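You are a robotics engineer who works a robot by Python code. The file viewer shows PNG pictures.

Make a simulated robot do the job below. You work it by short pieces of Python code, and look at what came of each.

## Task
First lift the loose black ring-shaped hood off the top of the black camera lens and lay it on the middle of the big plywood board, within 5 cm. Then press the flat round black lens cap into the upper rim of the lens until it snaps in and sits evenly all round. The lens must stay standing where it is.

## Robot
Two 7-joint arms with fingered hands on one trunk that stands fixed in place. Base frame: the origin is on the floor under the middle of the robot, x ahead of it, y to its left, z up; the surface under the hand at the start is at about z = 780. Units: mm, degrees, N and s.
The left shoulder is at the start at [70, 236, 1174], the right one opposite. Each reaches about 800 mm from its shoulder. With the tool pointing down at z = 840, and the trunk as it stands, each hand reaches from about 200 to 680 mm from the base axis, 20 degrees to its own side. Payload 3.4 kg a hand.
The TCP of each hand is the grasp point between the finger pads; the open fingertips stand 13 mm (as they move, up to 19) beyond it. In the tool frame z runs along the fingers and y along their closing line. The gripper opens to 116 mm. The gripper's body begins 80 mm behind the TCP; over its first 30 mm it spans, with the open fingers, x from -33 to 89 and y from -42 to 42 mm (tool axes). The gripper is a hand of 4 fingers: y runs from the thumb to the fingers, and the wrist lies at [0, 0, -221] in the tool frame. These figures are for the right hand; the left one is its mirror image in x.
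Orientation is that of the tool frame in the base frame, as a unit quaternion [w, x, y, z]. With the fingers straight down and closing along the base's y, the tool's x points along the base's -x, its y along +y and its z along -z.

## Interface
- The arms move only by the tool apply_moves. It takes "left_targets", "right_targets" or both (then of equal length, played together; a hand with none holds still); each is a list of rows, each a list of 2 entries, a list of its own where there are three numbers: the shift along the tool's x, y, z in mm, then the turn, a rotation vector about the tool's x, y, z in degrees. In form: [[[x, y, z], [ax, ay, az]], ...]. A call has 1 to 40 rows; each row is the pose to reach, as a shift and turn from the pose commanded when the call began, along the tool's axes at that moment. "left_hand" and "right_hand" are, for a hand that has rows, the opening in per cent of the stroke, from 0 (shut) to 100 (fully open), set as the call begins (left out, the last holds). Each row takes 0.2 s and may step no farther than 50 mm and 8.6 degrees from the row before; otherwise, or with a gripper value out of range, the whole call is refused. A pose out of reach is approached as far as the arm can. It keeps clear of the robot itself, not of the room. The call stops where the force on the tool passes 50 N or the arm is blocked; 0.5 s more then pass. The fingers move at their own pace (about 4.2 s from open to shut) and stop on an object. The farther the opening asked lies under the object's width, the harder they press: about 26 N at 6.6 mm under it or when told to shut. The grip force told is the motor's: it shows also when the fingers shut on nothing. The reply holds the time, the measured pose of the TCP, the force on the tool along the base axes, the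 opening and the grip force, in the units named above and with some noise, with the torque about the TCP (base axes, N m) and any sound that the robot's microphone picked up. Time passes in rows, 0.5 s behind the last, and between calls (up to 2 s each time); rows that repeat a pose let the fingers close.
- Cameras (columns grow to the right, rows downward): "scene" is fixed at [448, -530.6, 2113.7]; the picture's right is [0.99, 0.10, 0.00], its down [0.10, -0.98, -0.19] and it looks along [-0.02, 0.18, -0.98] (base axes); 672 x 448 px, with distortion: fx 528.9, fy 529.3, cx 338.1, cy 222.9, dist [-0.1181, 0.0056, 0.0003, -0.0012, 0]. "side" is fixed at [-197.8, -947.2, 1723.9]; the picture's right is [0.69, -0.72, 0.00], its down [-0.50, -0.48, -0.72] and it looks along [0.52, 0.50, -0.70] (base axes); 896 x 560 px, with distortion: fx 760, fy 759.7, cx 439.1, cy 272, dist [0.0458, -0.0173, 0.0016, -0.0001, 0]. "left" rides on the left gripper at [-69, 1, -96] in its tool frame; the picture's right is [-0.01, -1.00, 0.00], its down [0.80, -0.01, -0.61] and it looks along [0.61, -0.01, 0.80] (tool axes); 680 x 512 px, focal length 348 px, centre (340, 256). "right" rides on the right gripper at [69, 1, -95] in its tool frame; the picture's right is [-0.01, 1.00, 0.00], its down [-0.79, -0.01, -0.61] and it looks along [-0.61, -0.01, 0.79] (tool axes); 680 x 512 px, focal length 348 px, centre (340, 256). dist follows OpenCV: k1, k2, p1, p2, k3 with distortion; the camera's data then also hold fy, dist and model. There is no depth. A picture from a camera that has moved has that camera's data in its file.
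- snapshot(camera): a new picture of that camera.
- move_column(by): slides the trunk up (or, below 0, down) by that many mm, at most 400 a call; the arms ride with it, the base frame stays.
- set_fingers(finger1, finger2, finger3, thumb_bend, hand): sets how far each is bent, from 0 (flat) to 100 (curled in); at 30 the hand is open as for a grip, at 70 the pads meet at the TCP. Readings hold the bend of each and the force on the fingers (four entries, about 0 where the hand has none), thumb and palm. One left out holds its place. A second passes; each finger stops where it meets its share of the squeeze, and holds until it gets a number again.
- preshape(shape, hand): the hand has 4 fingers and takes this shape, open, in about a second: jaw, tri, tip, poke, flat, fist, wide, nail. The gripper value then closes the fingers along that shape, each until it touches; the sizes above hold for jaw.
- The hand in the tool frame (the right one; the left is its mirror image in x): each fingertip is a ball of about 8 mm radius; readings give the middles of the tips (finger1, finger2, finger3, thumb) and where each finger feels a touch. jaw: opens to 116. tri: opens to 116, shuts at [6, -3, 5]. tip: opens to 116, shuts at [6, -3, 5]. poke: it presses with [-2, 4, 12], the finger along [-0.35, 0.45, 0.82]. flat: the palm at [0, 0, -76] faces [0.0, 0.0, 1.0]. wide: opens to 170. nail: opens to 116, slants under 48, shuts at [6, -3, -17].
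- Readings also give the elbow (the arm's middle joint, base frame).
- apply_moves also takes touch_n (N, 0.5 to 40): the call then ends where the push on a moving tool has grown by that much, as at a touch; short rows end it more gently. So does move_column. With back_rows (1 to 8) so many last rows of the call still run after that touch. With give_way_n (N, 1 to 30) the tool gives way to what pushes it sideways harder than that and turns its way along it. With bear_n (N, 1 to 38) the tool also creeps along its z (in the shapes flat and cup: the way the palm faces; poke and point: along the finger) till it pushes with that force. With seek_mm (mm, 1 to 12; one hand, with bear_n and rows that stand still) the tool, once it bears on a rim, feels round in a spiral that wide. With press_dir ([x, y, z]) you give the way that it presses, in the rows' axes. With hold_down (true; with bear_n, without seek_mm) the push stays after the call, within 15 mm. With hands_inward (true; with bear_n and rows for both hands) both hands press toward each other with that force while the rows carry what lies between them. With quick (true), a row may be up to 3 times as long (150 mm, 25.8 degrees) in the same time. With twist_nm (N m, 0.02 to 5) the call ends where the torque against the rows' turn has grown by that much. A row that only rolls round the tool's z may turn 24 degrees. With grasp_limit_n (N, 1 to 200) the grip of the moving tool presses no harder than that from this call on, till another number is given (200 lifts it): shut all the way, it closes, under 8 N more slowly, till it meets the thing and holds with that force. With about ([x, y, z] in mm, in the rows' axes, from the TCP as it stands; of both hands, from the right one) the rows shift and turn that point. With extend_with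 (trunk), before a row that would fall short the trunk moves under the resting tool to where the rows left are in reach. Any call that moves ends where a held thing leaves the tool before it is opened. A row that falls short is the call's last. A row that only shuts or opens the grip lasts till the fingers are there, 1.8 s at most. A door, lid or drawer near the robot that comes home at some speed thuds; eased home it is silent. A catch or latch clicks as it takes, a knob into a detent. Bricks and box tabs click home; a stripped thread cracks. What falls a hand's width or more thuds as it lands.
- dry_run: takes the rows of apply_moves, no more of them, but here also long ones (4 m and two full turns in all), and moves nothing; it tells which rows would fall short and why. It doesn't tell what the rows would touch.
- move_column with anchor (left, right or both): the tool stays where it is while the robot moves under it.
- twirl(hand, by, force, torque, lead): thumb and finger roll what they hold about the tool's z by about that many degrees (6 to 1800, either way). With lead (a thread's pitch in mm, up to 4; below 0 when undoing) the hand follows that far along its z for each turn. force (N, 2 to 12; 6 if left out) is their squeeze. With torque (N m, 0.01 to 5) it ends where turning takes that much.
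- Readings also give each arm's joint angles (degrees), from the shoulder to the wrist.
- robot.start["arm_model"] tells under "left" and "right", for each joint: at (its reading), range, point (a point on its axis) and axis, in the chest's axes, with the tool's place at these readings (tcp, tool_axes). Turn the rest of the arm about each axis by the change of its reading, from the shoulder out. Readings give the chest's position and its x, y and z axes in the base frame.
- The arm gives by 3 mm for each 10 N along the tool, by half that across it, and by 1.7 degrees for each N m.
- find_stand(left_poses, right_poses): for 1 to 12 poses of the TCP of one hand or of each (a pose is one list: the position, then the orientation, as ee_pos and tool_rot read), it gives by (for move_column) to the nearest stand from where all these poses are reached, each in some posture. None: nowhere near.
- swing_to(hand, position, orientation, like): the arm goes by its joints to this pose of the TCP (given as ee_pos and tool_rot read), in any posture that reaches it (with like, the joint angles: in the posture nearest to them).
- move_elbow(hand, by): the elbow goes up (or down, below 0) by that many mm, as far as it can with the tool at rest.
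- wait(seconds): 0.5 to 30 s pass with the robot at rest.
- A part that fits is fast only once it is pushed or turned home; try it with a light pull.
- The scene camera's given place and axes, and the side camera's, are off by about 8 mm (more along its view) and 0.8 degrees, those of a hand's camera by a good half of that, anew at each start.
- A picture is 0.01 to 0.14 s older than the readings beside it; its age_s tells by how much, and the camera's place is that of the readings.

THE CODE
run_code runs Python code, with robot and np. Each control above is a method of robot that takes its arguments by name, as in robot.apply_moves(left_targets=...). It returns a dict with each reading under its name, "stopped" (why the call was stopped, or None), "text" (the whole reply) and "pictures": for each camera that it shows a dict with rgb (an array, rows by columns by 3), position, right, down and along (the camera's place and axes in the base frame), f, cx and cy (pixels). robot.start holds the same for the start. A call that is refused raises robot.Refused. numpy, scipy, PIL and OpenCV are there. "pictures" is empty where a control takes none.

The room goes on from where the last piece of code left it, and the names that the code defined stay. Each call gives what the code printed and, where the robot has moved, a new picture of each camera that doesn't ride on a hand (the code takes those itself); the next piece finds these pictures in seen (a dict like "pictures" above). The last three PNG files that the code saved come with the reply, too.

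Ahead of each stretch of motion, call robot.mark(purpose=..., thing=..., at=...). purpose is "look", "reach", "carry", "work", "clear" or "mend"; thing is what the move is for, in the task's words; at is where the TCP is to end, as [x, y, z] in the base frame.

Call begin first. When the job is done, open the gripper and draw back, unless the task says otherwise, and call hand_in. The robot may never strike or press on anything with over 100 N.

Request:
begin()

```text
The code runs in /workdir/runs/start0.
time: 0.0
left_ee_pos: [348.1, -14.7, 1101.0]
left_tool_rot: [0.0, 0.0, 1.0, 0.0]
left_contact_force: [0.1, -0.2, 0.2]
left_ft_torque: [0.01, 0.0, 0.01]
left_finger_gap: 115.9
left_finger_force: 0.0
left_shape: jaw
left_bend: [30.0, 30.0, 30.0, 30.0]
left_finger forces: [0.0, 0.1, 0.1, 0.0, 0.0, 0.0]
left_fingertips: [[-18.5, 66.4, 5.7], [19.8, 66.2, 4.1], [18.8, -65.5, 5.1], [-18.8, -66.7, 5.3]]
left_joint angles: [92.2, 11.5, -65.2, 104.4, -81.1, 113.8, 5.2]
left_elbow: [341.0, 264.1, 1195.7]
right_ee_pos: [323.4, -436.7, 1055.8]
right_tool_rot: [-0.001, -0.001, 1.0, 0.0]
right_contact_force: [0.0, -0.5, 0.2]
right_ft_torque: [-0.03, -0.02, -0.01]
right_finger_gap: 115.8
right_finger_force: 0.0
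right_shape: jaw
right_bend: [30.0, 30.0, 30.0, 30.0]
right_finger forces: [0.1, 0.0, 0.0, 0.1, 0.1, 0.0]
right_fingertips: [[18.8, 65.7, 5.2], [-19.4, 65.6, 5.5], [-19.0, -65.8, 5.1], [18.5, -66.0, 4.6]]
right_joint angles: [-44.9, 78.3, 70.2, 120.6, -84.6, 115.3, 111.6]
right_elbow: [57.0, -511.0, 1149.0]
trunk travel left (down, up): [-681.0, 259.0]
chest position: [1.8, -3.1, 1174.3]
chest axes: [[1.0, 0.0002, -0.002], [-0.0002, 1.0, 0.0016], [0.002, -0.0016, 1.0]]
at 0 s; pictures: scene, side
```

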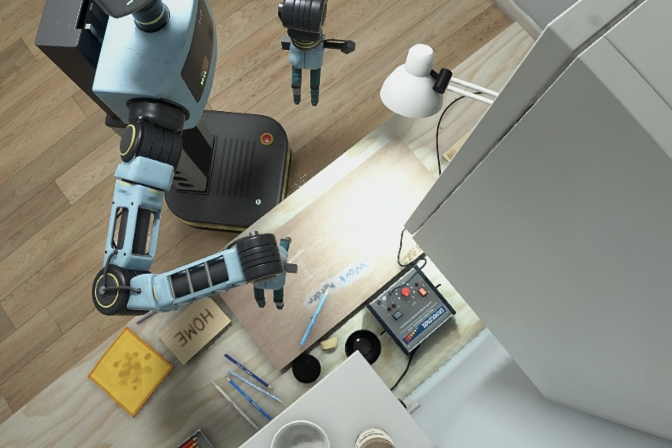

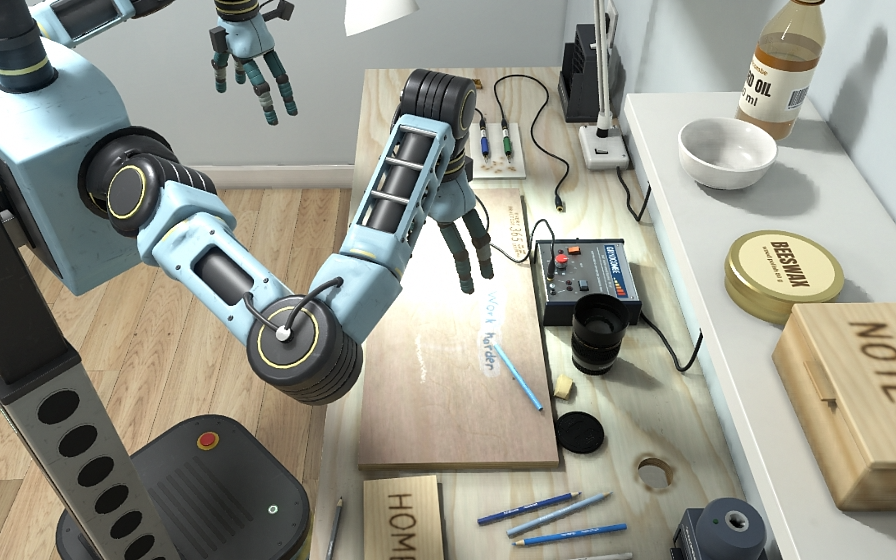

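```python
from PIL import Image
import cv2, os
print(robot.start.keys())
P=robot.start['pictures']
for k,v in P.items():
    print(k,{a:b for a,b in v.items() if a!='rgb'})
def crop(img,box,s,name):
    im=Image.fromarray(img).crop(box); im=im.resize((im.width*s,im.height*s),Image.LANCZOS); im.save(name)
crop(P['side']['rgb'],(500,260,720,500),4,'a.png')
crop(P['scene']['rgb'],(260,290,420,410),6,'b.png')
r=robot.snapshot(camera='right')
print(r['text'])
print(r.keys())
pic=r['pictures']['right']
Image.fromarray(pic['rgb']).save('c.png')
print({a:b for a,b in pic.items() if a!='rgb'})
print(robot.start['arm_model'])
```

```text
dict_keys(['stopped', 'text', 'time', 'left_ee_pos', 'left_tool_rot', 'left_contact_force', 'left_ft_torque', 'left_finger_gap', 'left_finger_force', 'left_shape', 'left_bend', 'left_finger forces', 'left_fingertips', 'left_joint angles', 'left_elbow', 'right_ee_pos', 'right_tool_rot', 'right_contact_force', 'right_ft_torque', 'right_finger_gap', 'right_finger_force', 'right_shape', 'right_bend', 'right_finger forces', 'right_fingertips', 'right_joint angles', 'right_elbow', 'trunk travel left (down, up)', 'chest position', 'chest axes', 'pictures', 'arm_model'])
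scene {'position': array([ 448. , -530.6, 2113.7]), 'right': array([0.9946, 0.1042, 0.    ]), 'down': array([ 0.1024, -0.9773, -0.1852]), 'along': array([-0.0193,  0.1842, -0.9827]), 'f': 528.9, 'cx': 338.1, 'cy': 222.9, 'fy': 529.3, 'dist': array([-0.1181,  0.0056,  0.0003, -0.0012,  0.    ]), 'model': 'radial', 'age_s': 0.025}
right {'position': array([ 255.5, -436.2, 1150.8]), 'right': array([0.0075, 1.    , 0.001 ]), 'down': array([ 0.7958, -0.0065,  0.6055]), 'along': array([ 0.6055, -0.0036, -0.7958]), 'f': 348.0, 'cx': 340.0, 'cy': 256.0, 'age_s': 0.02}
left {'position': array([ 416.1,  -13. , 1196.8]), 'right': array([ 0.0077, -1.    , -0.0024]), 'down': array([-0.7947, -0.0076,  0.607 ]), 'along': array([-0.607 , -0.0027, -0.7947]), 'f': 348.0, 'cx': 340.0, 'cy': 256.0, 'age_s': 0.027}
side {'position': array([-197.8, -947.2, 1723.9]), 'right': array([ 0.6938, -0.7202,  0.    ]), 'down': array([-0.5015, -0.4831, -0.7177]), 'along': array([ 0.5169,  0.498 , -0.6963]), 'f': 760.0, 'cx': 439.1, 'cy': 272.0, 'fy': 759.7, 'dist': array([ 0.0458, -0.0173,  0.0016, -0.0001,  0.    ]), 'model': 'radial', 'age_s': 0.046}
taken
dict_keys(['stopped', 'text', 'taken', 'pictures'])
{'position': array([ 255.5, -436.2, 1150.8]), 'right': array([0.0075, 1.    , 0.001 ]), 'down': array([ 0.7958, -0.0065,  0.6055]), 'along': array([ 0.6055, -0.0036, -0.7958]), 'f': 348.0, 'cx': 340.0, 'cy': 256.0, 'age_s': 0.02}
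{'left': {'at': [92.18, 11.54, -65.19, 104.4, -81.13, 113.78, 5.2], 'range': [[-66.0, 170.0], [-23.0, 147.0], [-147.0, 147.0], [2.0, 144.0], [-164.0, 164.0], [-115.0, 115.0], [-172.0, 172.0]], 'point': [[67.6, 171.1, 0.0], [67.6, 238.0, -0.2], [148.0, 254.4, 3.0], [340.1, 267.2, 22.7], [360.3, 178.0, 66.2], [343.0, -9.9, 149.8], [343.2, -10.0, 94.8]], 'axis': [[0.0, -1.0, 0.0016], [-0.04, 0.0016, 0.9992], [-0.979, -0.2001, -0.0389], [0.1202, -0.4127, -0.9029], [0.084, 0.9105, -0.4049], [0.9959, -0.0904, 0.0032], [-0.003, 0.0022, 1.0]], 'slides': [False, False, False, False, False, False, False], 'tcp': [343.7, -10.4, -71.6], 'tool_axes': [[-1.0, -0.0002, -0.003], [-0.0002, 1.0, -0.0022], [0.003, -0.0022, -1.0]]}, 'right': {'at': [-44.91, 78.34, 70.16, 120.55, -84.59, 115.33, 111.59], 'range': [[-66.0, 170.0], [-23.0, 147.0], [-147.0, 147.0], [2.0, 144.0], [-164.0, 164.0], [-115.0, 115.0], [-172.0, 172.0]], 'point': [[67.6, -167.3, 0.5], [67.6, -234.2, 0.6], [56.0, -314.6, -11.0], [54.2, -507.5, -26.3], [145.1, -502.0, 17.9], [318.2, -432.9, 106.6], [318.4, -433.0, 51.6]], 'axis': [[0.0, -1.0, 0.0016], [-0.7096, 0.0011, 0.7046], [-0.1424, -0.9796, -0.1418], [-0.4332, -0.0672, 0.8988], [0.8388, 0.3348, 0.4293], [-0.3691, 0.9294, -0.0036], [0.0028, -0.0027, -1.0]], 'slides': [False, False, False, False, False, False, False], 'tcp': [318.9, -433.5, -114.9], 'tool_axes': [[-1.0, -0.0012, -0.0028], [-0.0012, 1.0, -0.0027], [0.0028, -0.0027, -1.0]]}}
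at 0 s; pictures: a.png, b.png, c.png
```

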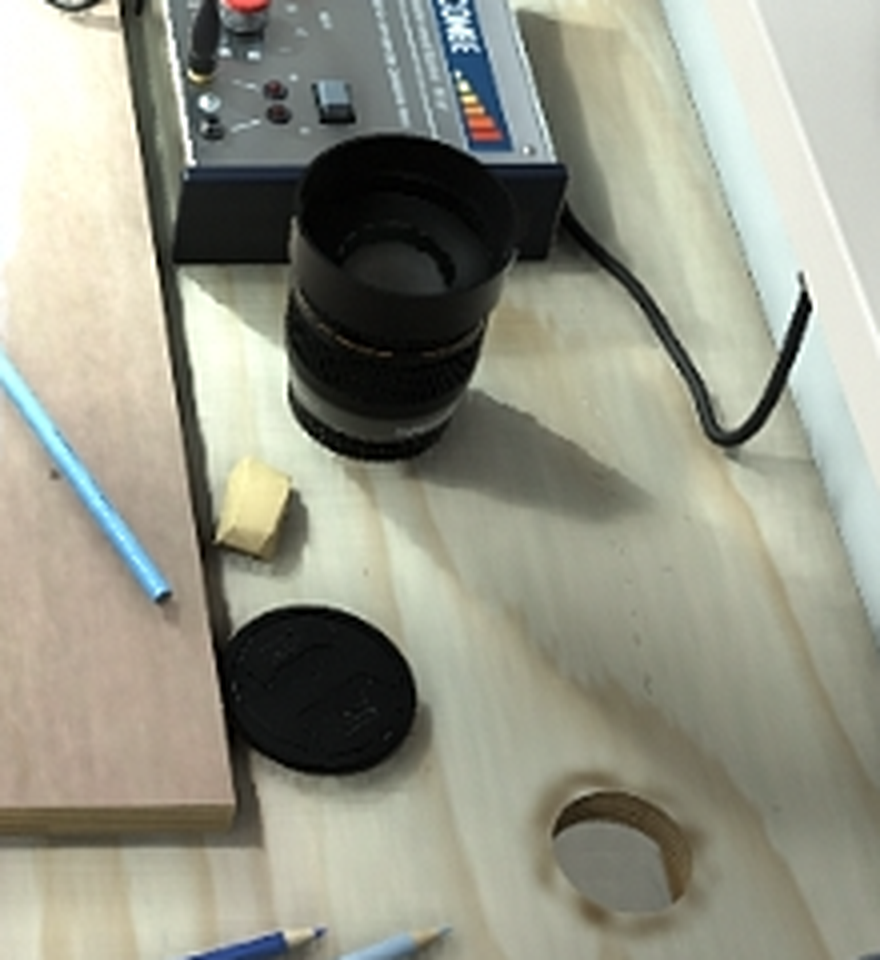

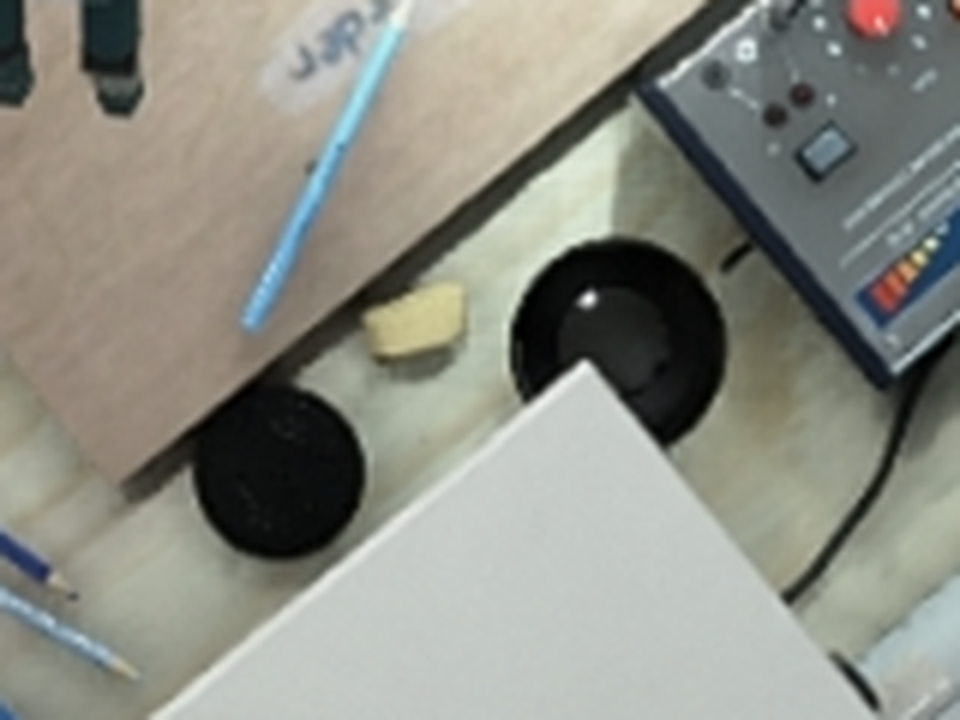

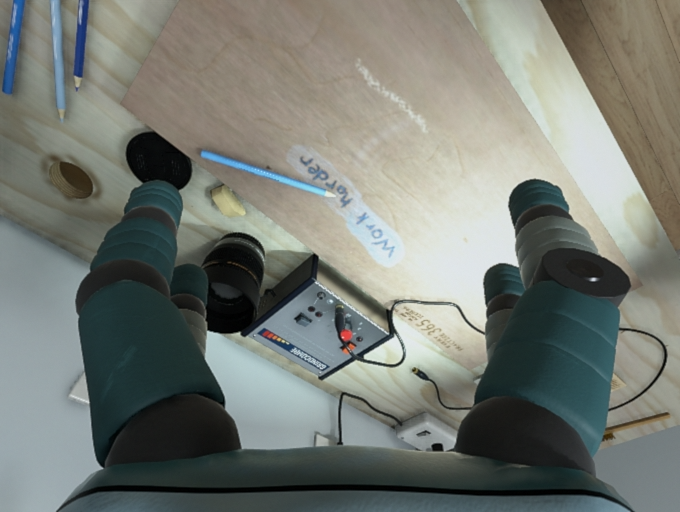

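```python
from scipy.spatial.transform import Rotation as Rot
from scipy.optimize import least_squares
np.set_printoptions(precision=2,suppress=True,linewidth=150)
def Kd(c):
    K=np.array([[c['f'],0,c['cx']],[0,c.get('fy',c['f']),c['cy']],[0,0,1.]])
    d=np.array(c.get('dist',np.zeros(5)),float); return K,d
def Rc(c):
    M=np.array([c['right'],c['down'],c['along']],float)
    u,s,vt=np.linalg.svd(M); return u@vt
def ray(c,uv):
    K,d=Kd(c)
    p=cv2.undistortPointsIter(np.array([[uv]],float),K,d,None,None,(cv2.TERM_CRITERIA_COUNT,40,0))[0,0]
    v=Rc(c).T@np.array([p[0],p[1],1]); return np.array(c['position'],float),v/np.linalg.norm(v)
def onz(c,uv,z):
    o,v=ray(c,uv); return o+v*(z-o[2])/v[2]
def proj(c,X):
    K,d=Kd(c); X=np.atleast_2d(X).astype(float)
    Y=(X-c['position'])@Rc(c).T
    return cv2.projectPoints(Y,np.zeros(3),np.zeros(3),K,d)[0][:,0]
def tri(obs):
    A=np.zeros((3,3));b=np.zeros(3)
    for c,uv in obs:
        o,v=ray(c,uv); M=np.eye(3)-np.outer(v,v); A+=M;b+=M@o
    X=np.linalg.solve(A,b)
    return X,[round(float(np.linalg.norm(np.cross(X-ray(c,uv)[0],ray(c,uv)[1]))),1) for c,uv in obs]
sc,sd,rh=P['scene'],P['side'],P['right']
print('board corner',tri([(sc,(280.3,370.5)),(sd,(558,461)),(rh,(121,102))]))
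print('cap',tri([(sc,(306.6,368.6)),(sd,(580,431.8)),(rh,(159,160))]))
print('hood top',tri([(sc,(363,347.8)),(sd,(601.6,313.5))]))
print('pencil end',tri([(sc,(301.6,344.3)),(sd,(540.5,409)),(rh,(201,153))]))
print('pencil tip',tri([(sc,(327.5,288.5)),(sd,(494,340)),(rh,(337,196))]))
print('red knob',tri([(sc,(405.7,292)),(sd,(561,260)),(rh,(346,336))]))
print('shelf corner',tri([(sc,(357.5,350)),(sd,(627,94))]))
print('shelf corner?',tri([(sc,(404,228)),(sd,(627,94))]))
print('hole',tri([(rh,(73,180)),(sd,(655.5,472.5))]))
crop(sc['rgb'],(200,100,520,448),3,'a.png')
crop(sd['rgb'],(300,0,896,560),2,'b.png')
Image.fromarray(P['left']['rgb']).save('c.png')
```

```text
board corner (array([ 332.33, -658.67,  790.24]), [12.7, 6.3, 11.3])
cap (array([ 395.91, -647.56,  781.97]), [13.4, 9.1, 12.5])
hood top (array([ 512.62, -586.44,  900.85]), [5.7, 5.7])
pencil end (array([ 377.7 , -589.18,  803.44]), [12.8, 7.2, 13.2])
pencil tip (array([ 423.9 , -452.09,  814.19]), [10.2, 13.0, 13.2])
red knob (array([ 606.29, -441.94,  854.92]), [6.2, 10.3, 11.5])
shelf corner (array([ 484.95, -574.14, 1273.5 ]), [4.7, 4.7])
shelf corner? (array([ 578.64, -434.84, 1202.45]), [83.9, 83.9])
hole (array([ 437.45, -763.45,  756.5 ]), [1.0, 1.0])
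at 0 s; pictures: a.png, b.png, c.png
```

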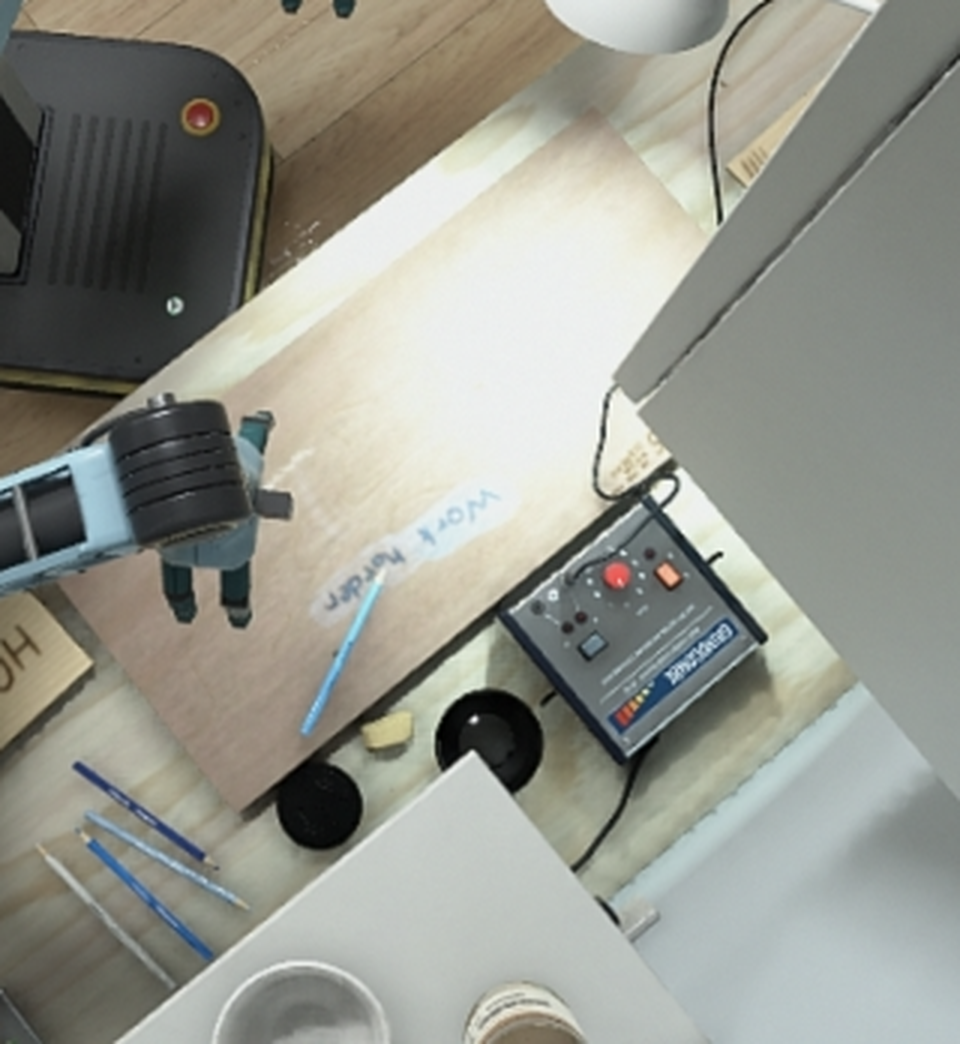

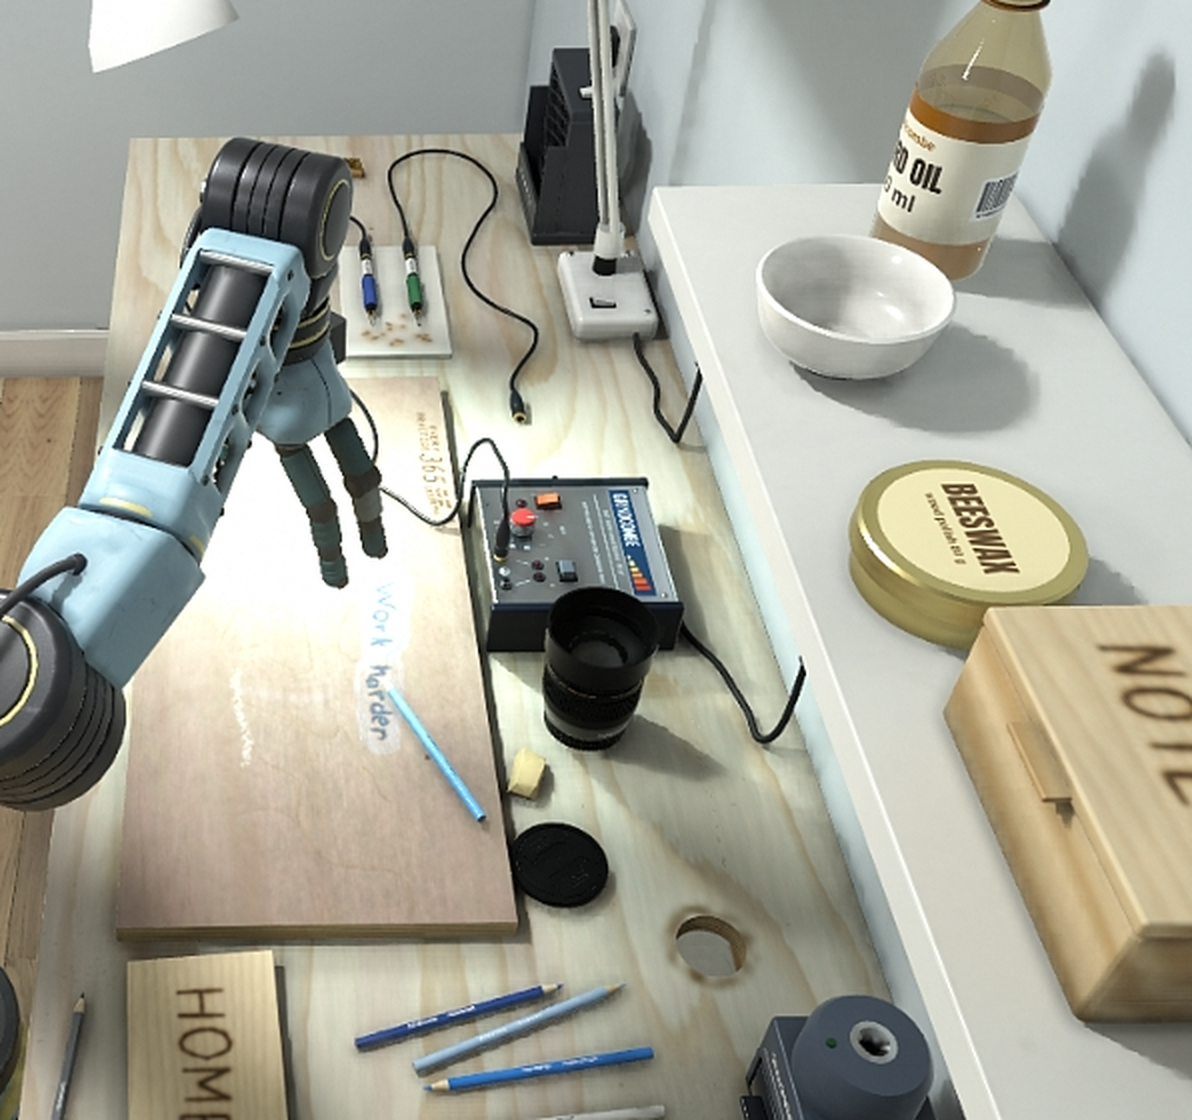

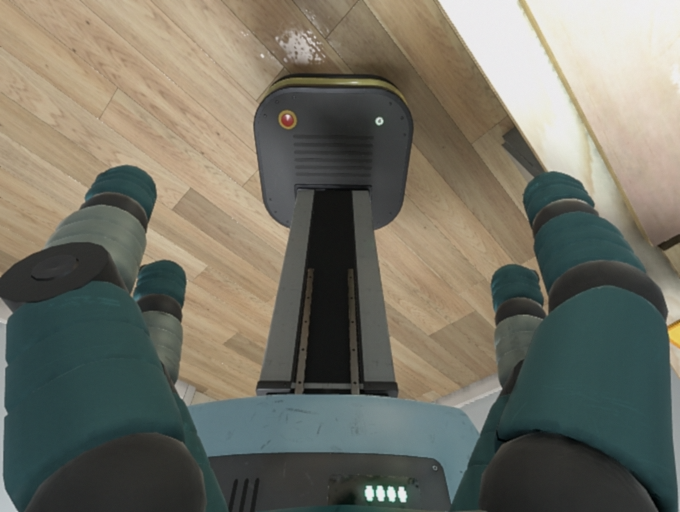

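```python
def avg(cam,n=8):
    ps=[robot.snapshot(camera=cam)['pictures'][cam] for i in range(n)]
    c=dict(ps[-1]); c['rgbf']=np.mean([p['rgb'].astype(float) for p in ps],0); c['rgb']=c['rgbf'].round().astype(np.uint8)
    for k in ['position','right','down','along']: c[k]=np.mean([p[k] for p in ps],0)
    return c
sc0,sd0,rh0=avg('scene'),avg('side'),avg('right')
from PIL import ImageDraw
def zoom(c,box,s,name,g=1.0,pts=None,grid=10,lines=None):
    a=c['rgbf'] if 'rgbf' in c else c['rgb'].astype(float)
    a=(np.clip(a/255,0,1)**g*255).astype(np.float32)
    x0,y0,x1,y1=box
    a=cv2.resize(a[y0:y1,x0:x1],None,fx=s,fy=s,interpolation=cv2.INTER_CUBIC)
    im=Image.fromarray(np.clip(a,0,255).astype(np.uint8)); d=ImageDraw.Draw(im)
    f=lambda p:((p[0]-x0+.5)*s-.5,(p[1]-y0+.5)*s-.5)
    if grid:
        for x in range(-(-x0//grid)*grid,x1,grid):
            X=f((x,0))[0]; d.line([X,0,X,6],fill=(255,0,0)); d.text((X+2,6),str(x),fill=(255,0,0))
        for y in range(-(-y0//grid)*grid,y1,grid):
            Y=f((0,y))[1]; d.line([0,Y,6,Y],fill=(255,0,0)); d.text((8,Y-5),str(y),fill=(255,0,0))
    if pts is not None:
        for p in pts:
            X,Y=f(p); d.ellipse([X-1.5,Y-1.5,X+1.5,Y+1.5],fill=(255,0,0))
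    if lines is not None:
        for i,l in enumerate(lines):
            d.line([f(p) for p in l],fill=[(255,0,0),(0,255,0),(0,200,255),(255,255,0),(255,0,255)][i%5])
    im.save(name)
zoom(sd0,(540,280,660,465),6,'a.png',0.5)
zoom(rh0,(100,90,290,350),4,'b.png',0.5)
zoom(sc0,(270,310,400,400),8,'c.png',0.5)
```

```text
at 0 s; pictures: a.png, b.png, c.png
```

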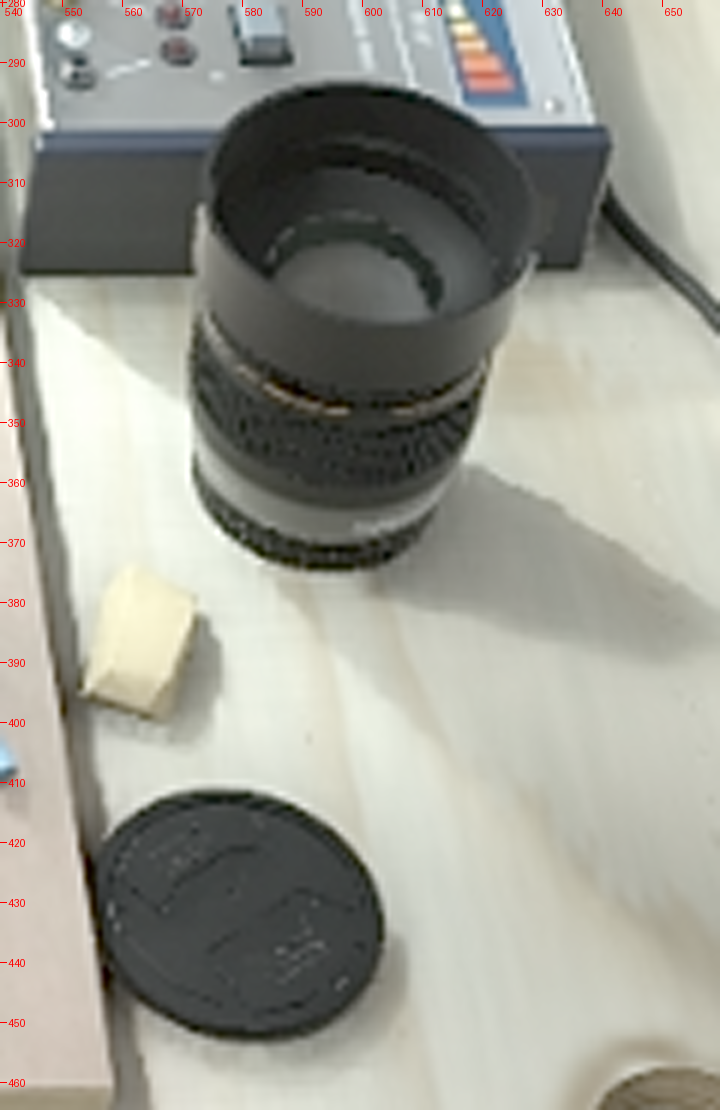

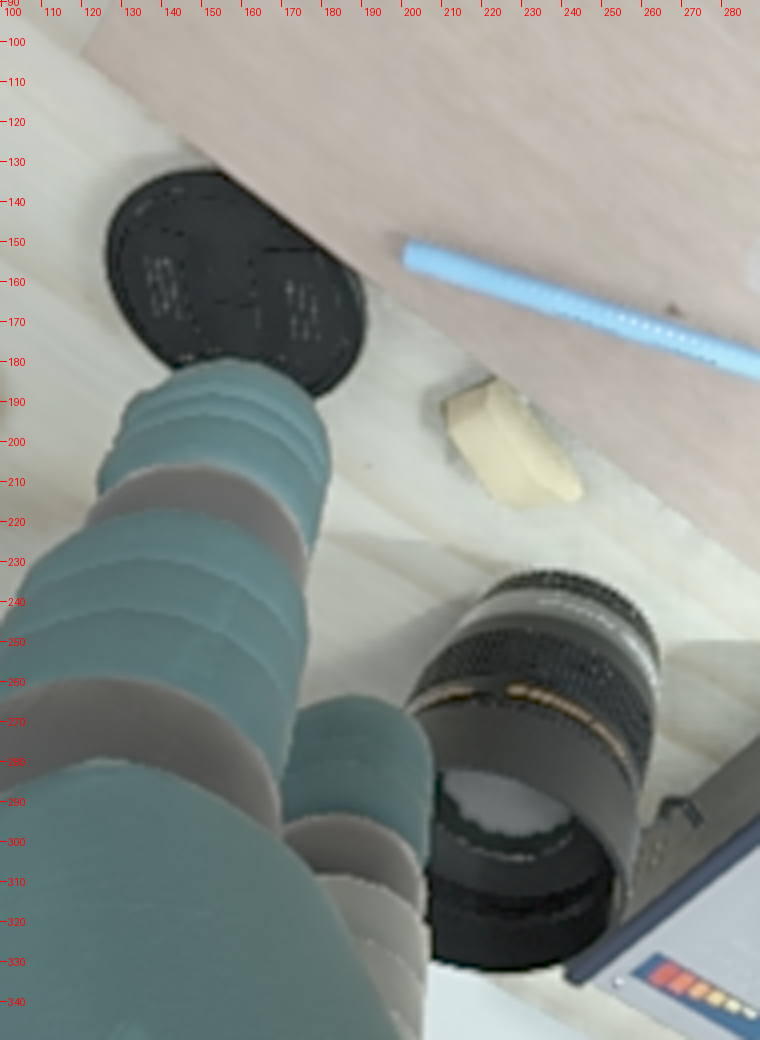

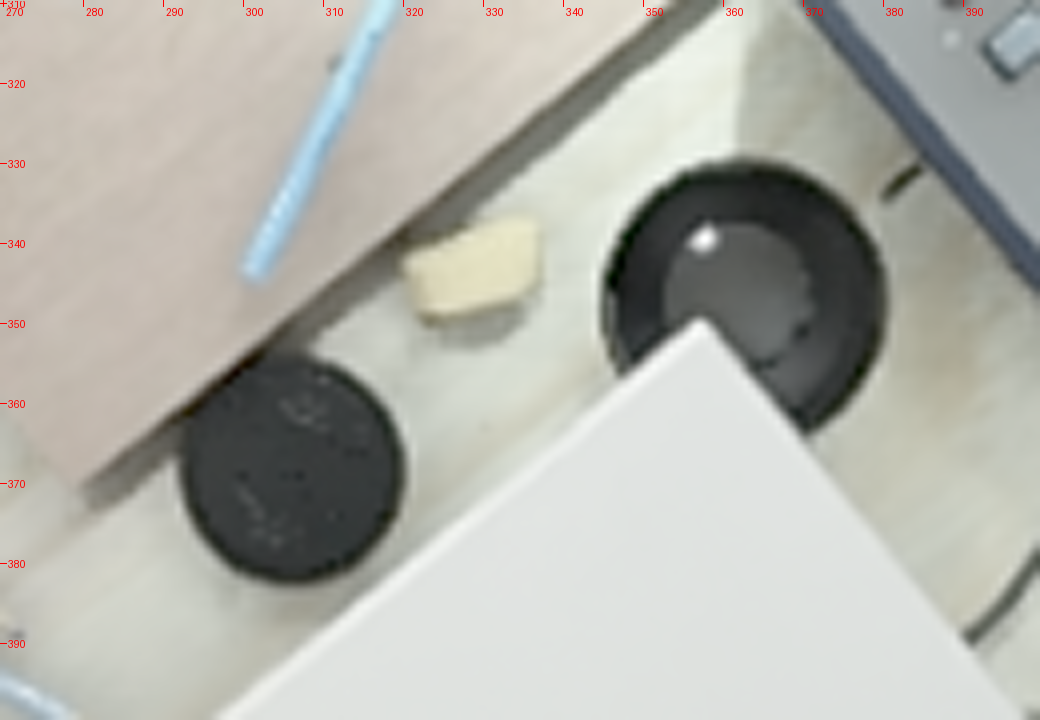

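```python
zoom(sd0,(520,225,660,335),7,'a.png',0.7)
zoom(rh0,(235,245,405,385),6,'b.png',0.7)
zoom(sc0,(355,250,465,365),8,'c.png',0.7)
```

```text
at 0 s; pictures: a.png, b.png, c.png
```

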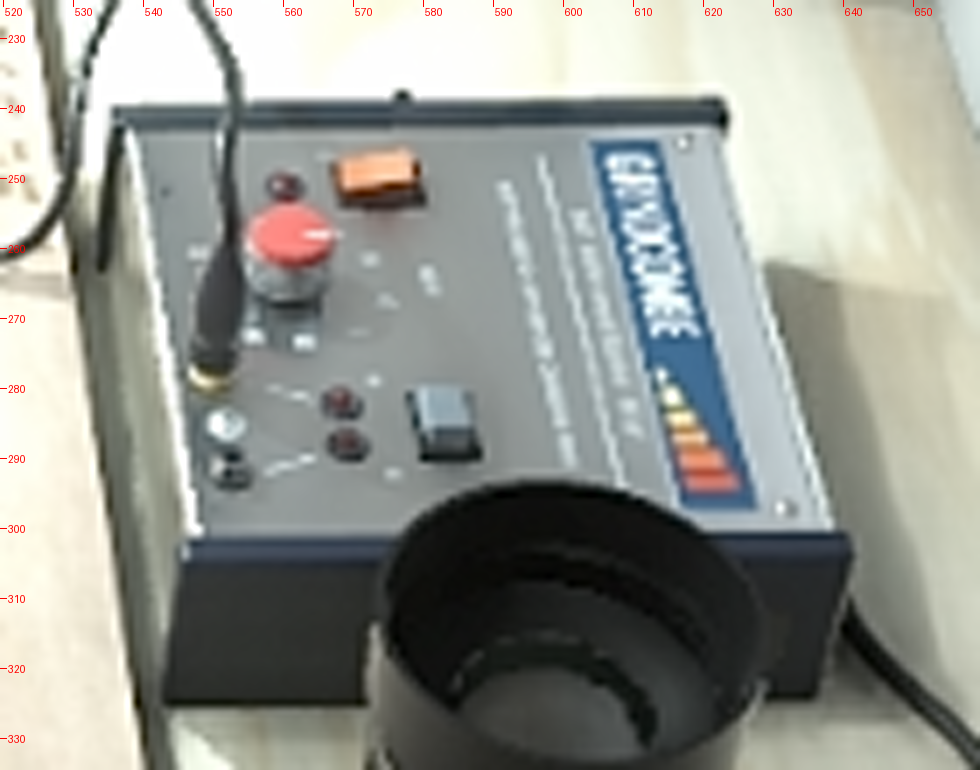

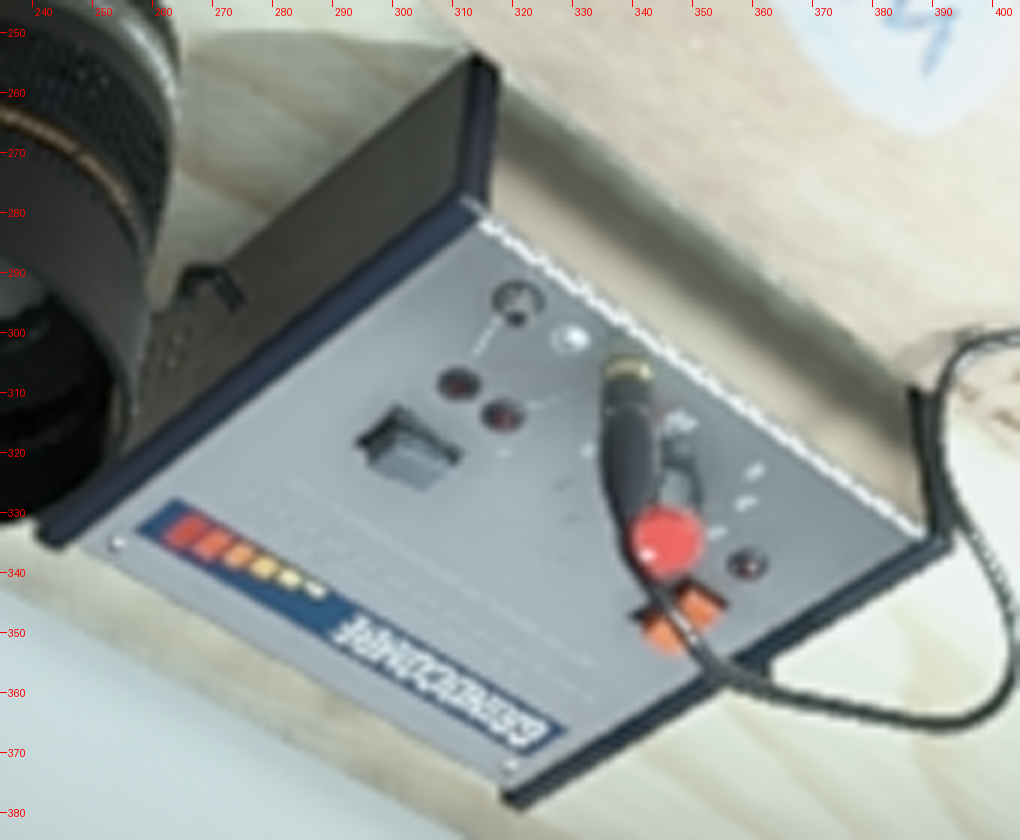

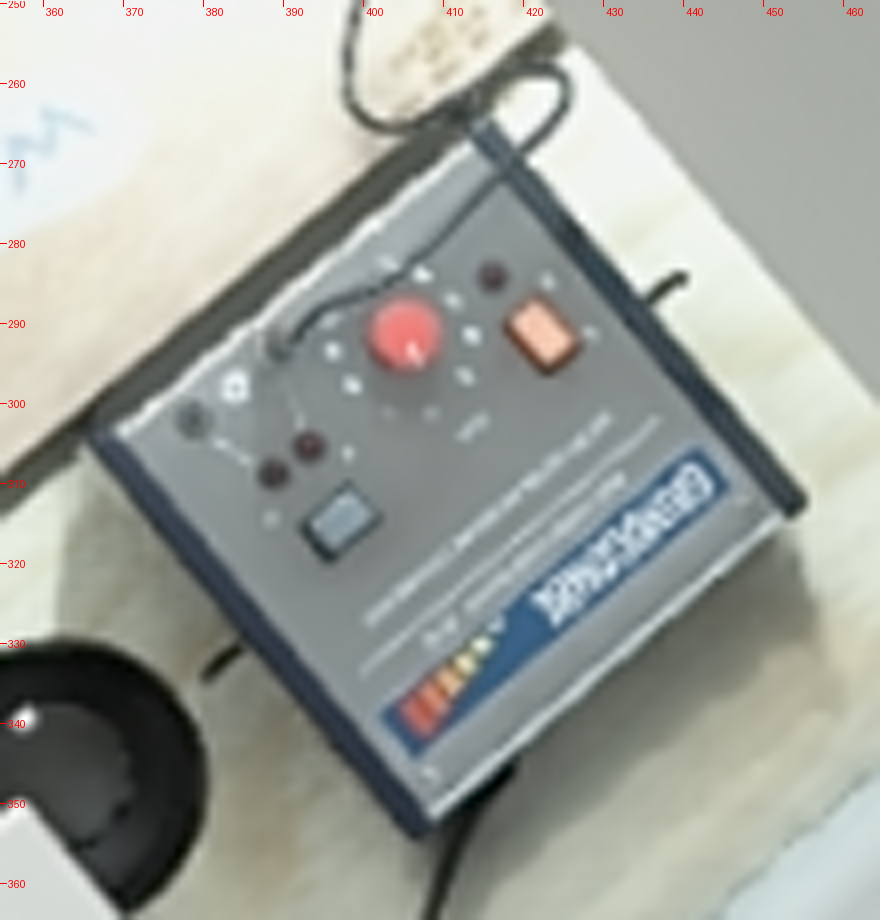

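```python
zoom(sd0,(340,440,690,560),4,'a.png',1)
zoom(rh0,(0,0,220,220),5,'b.png',1)
zoom(sc0,(195,275,335,440),6,'c.png',1)
```

```text
at 0 s; pictures: a.png, b.png, c.png
```

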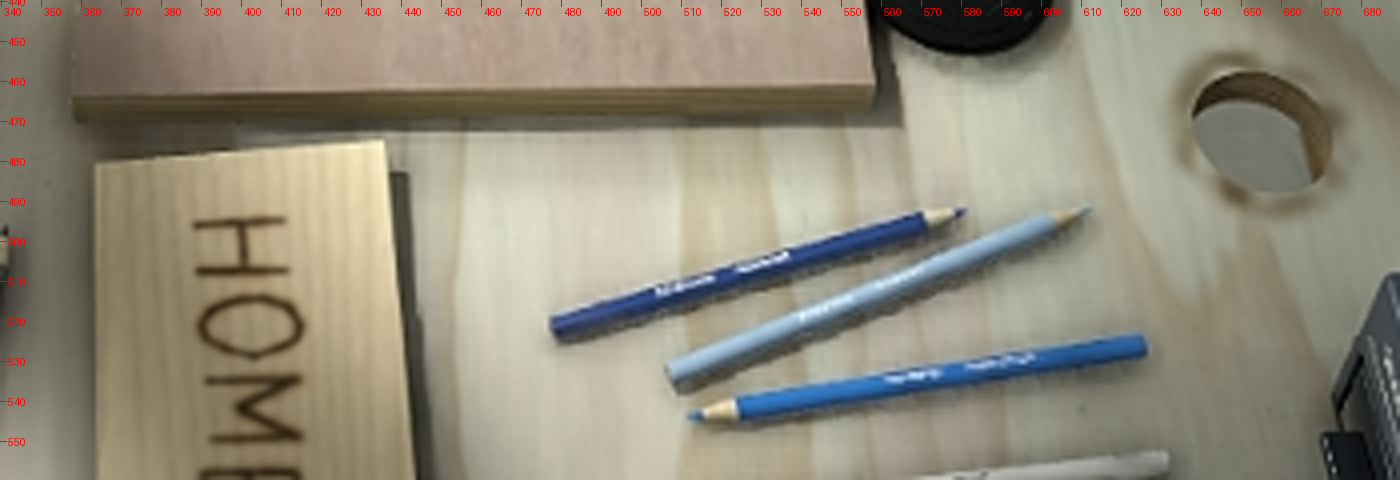

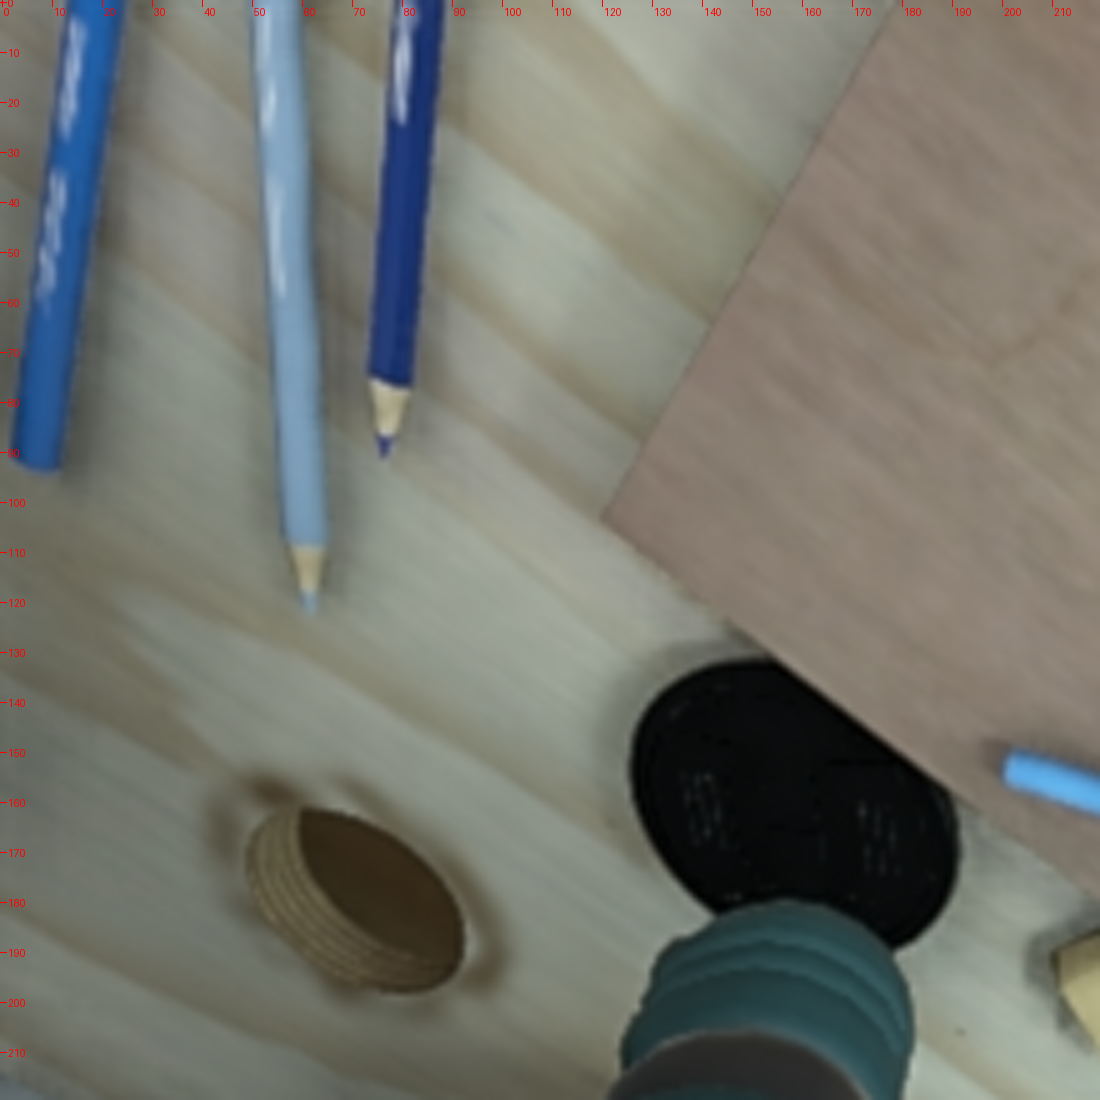

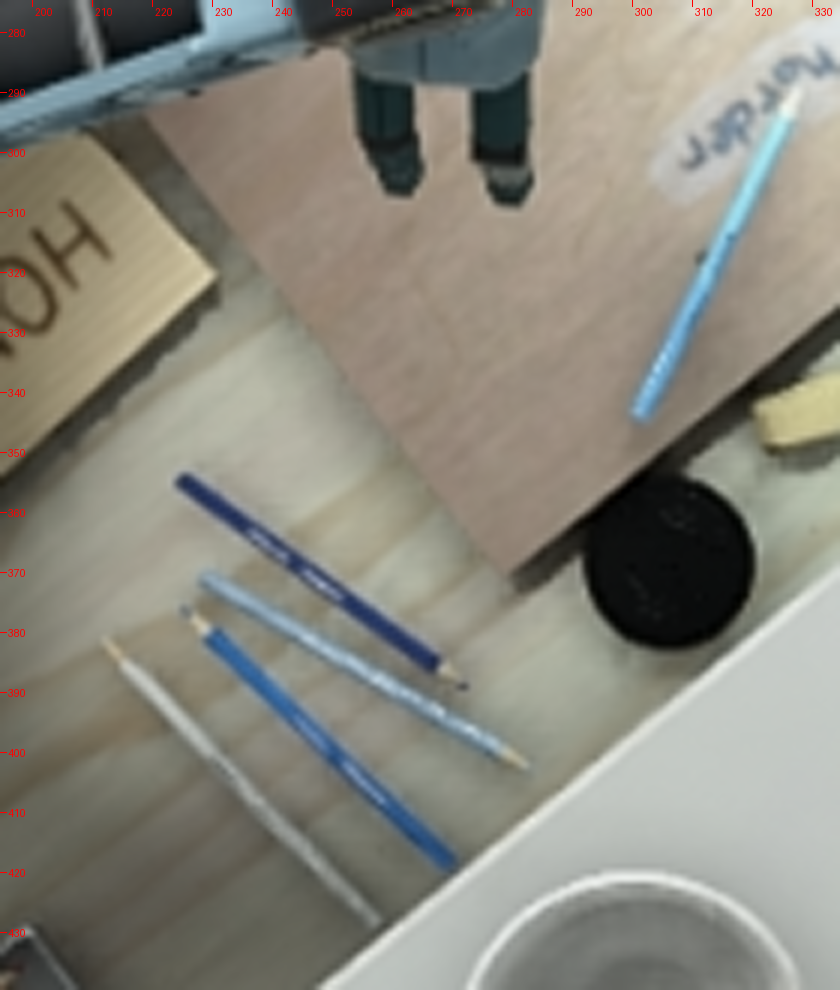

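```python
zoom(sd0,(190,0,550,320),4,'a.png',1)
zoom(rh0,(340,150,680,460),4,'b.png',1)
zoom(sc0,(240,60,460,320),5,'c.png',1.3)
```

```text
at 0 s; pictures: a.png, b.png, c.png
```

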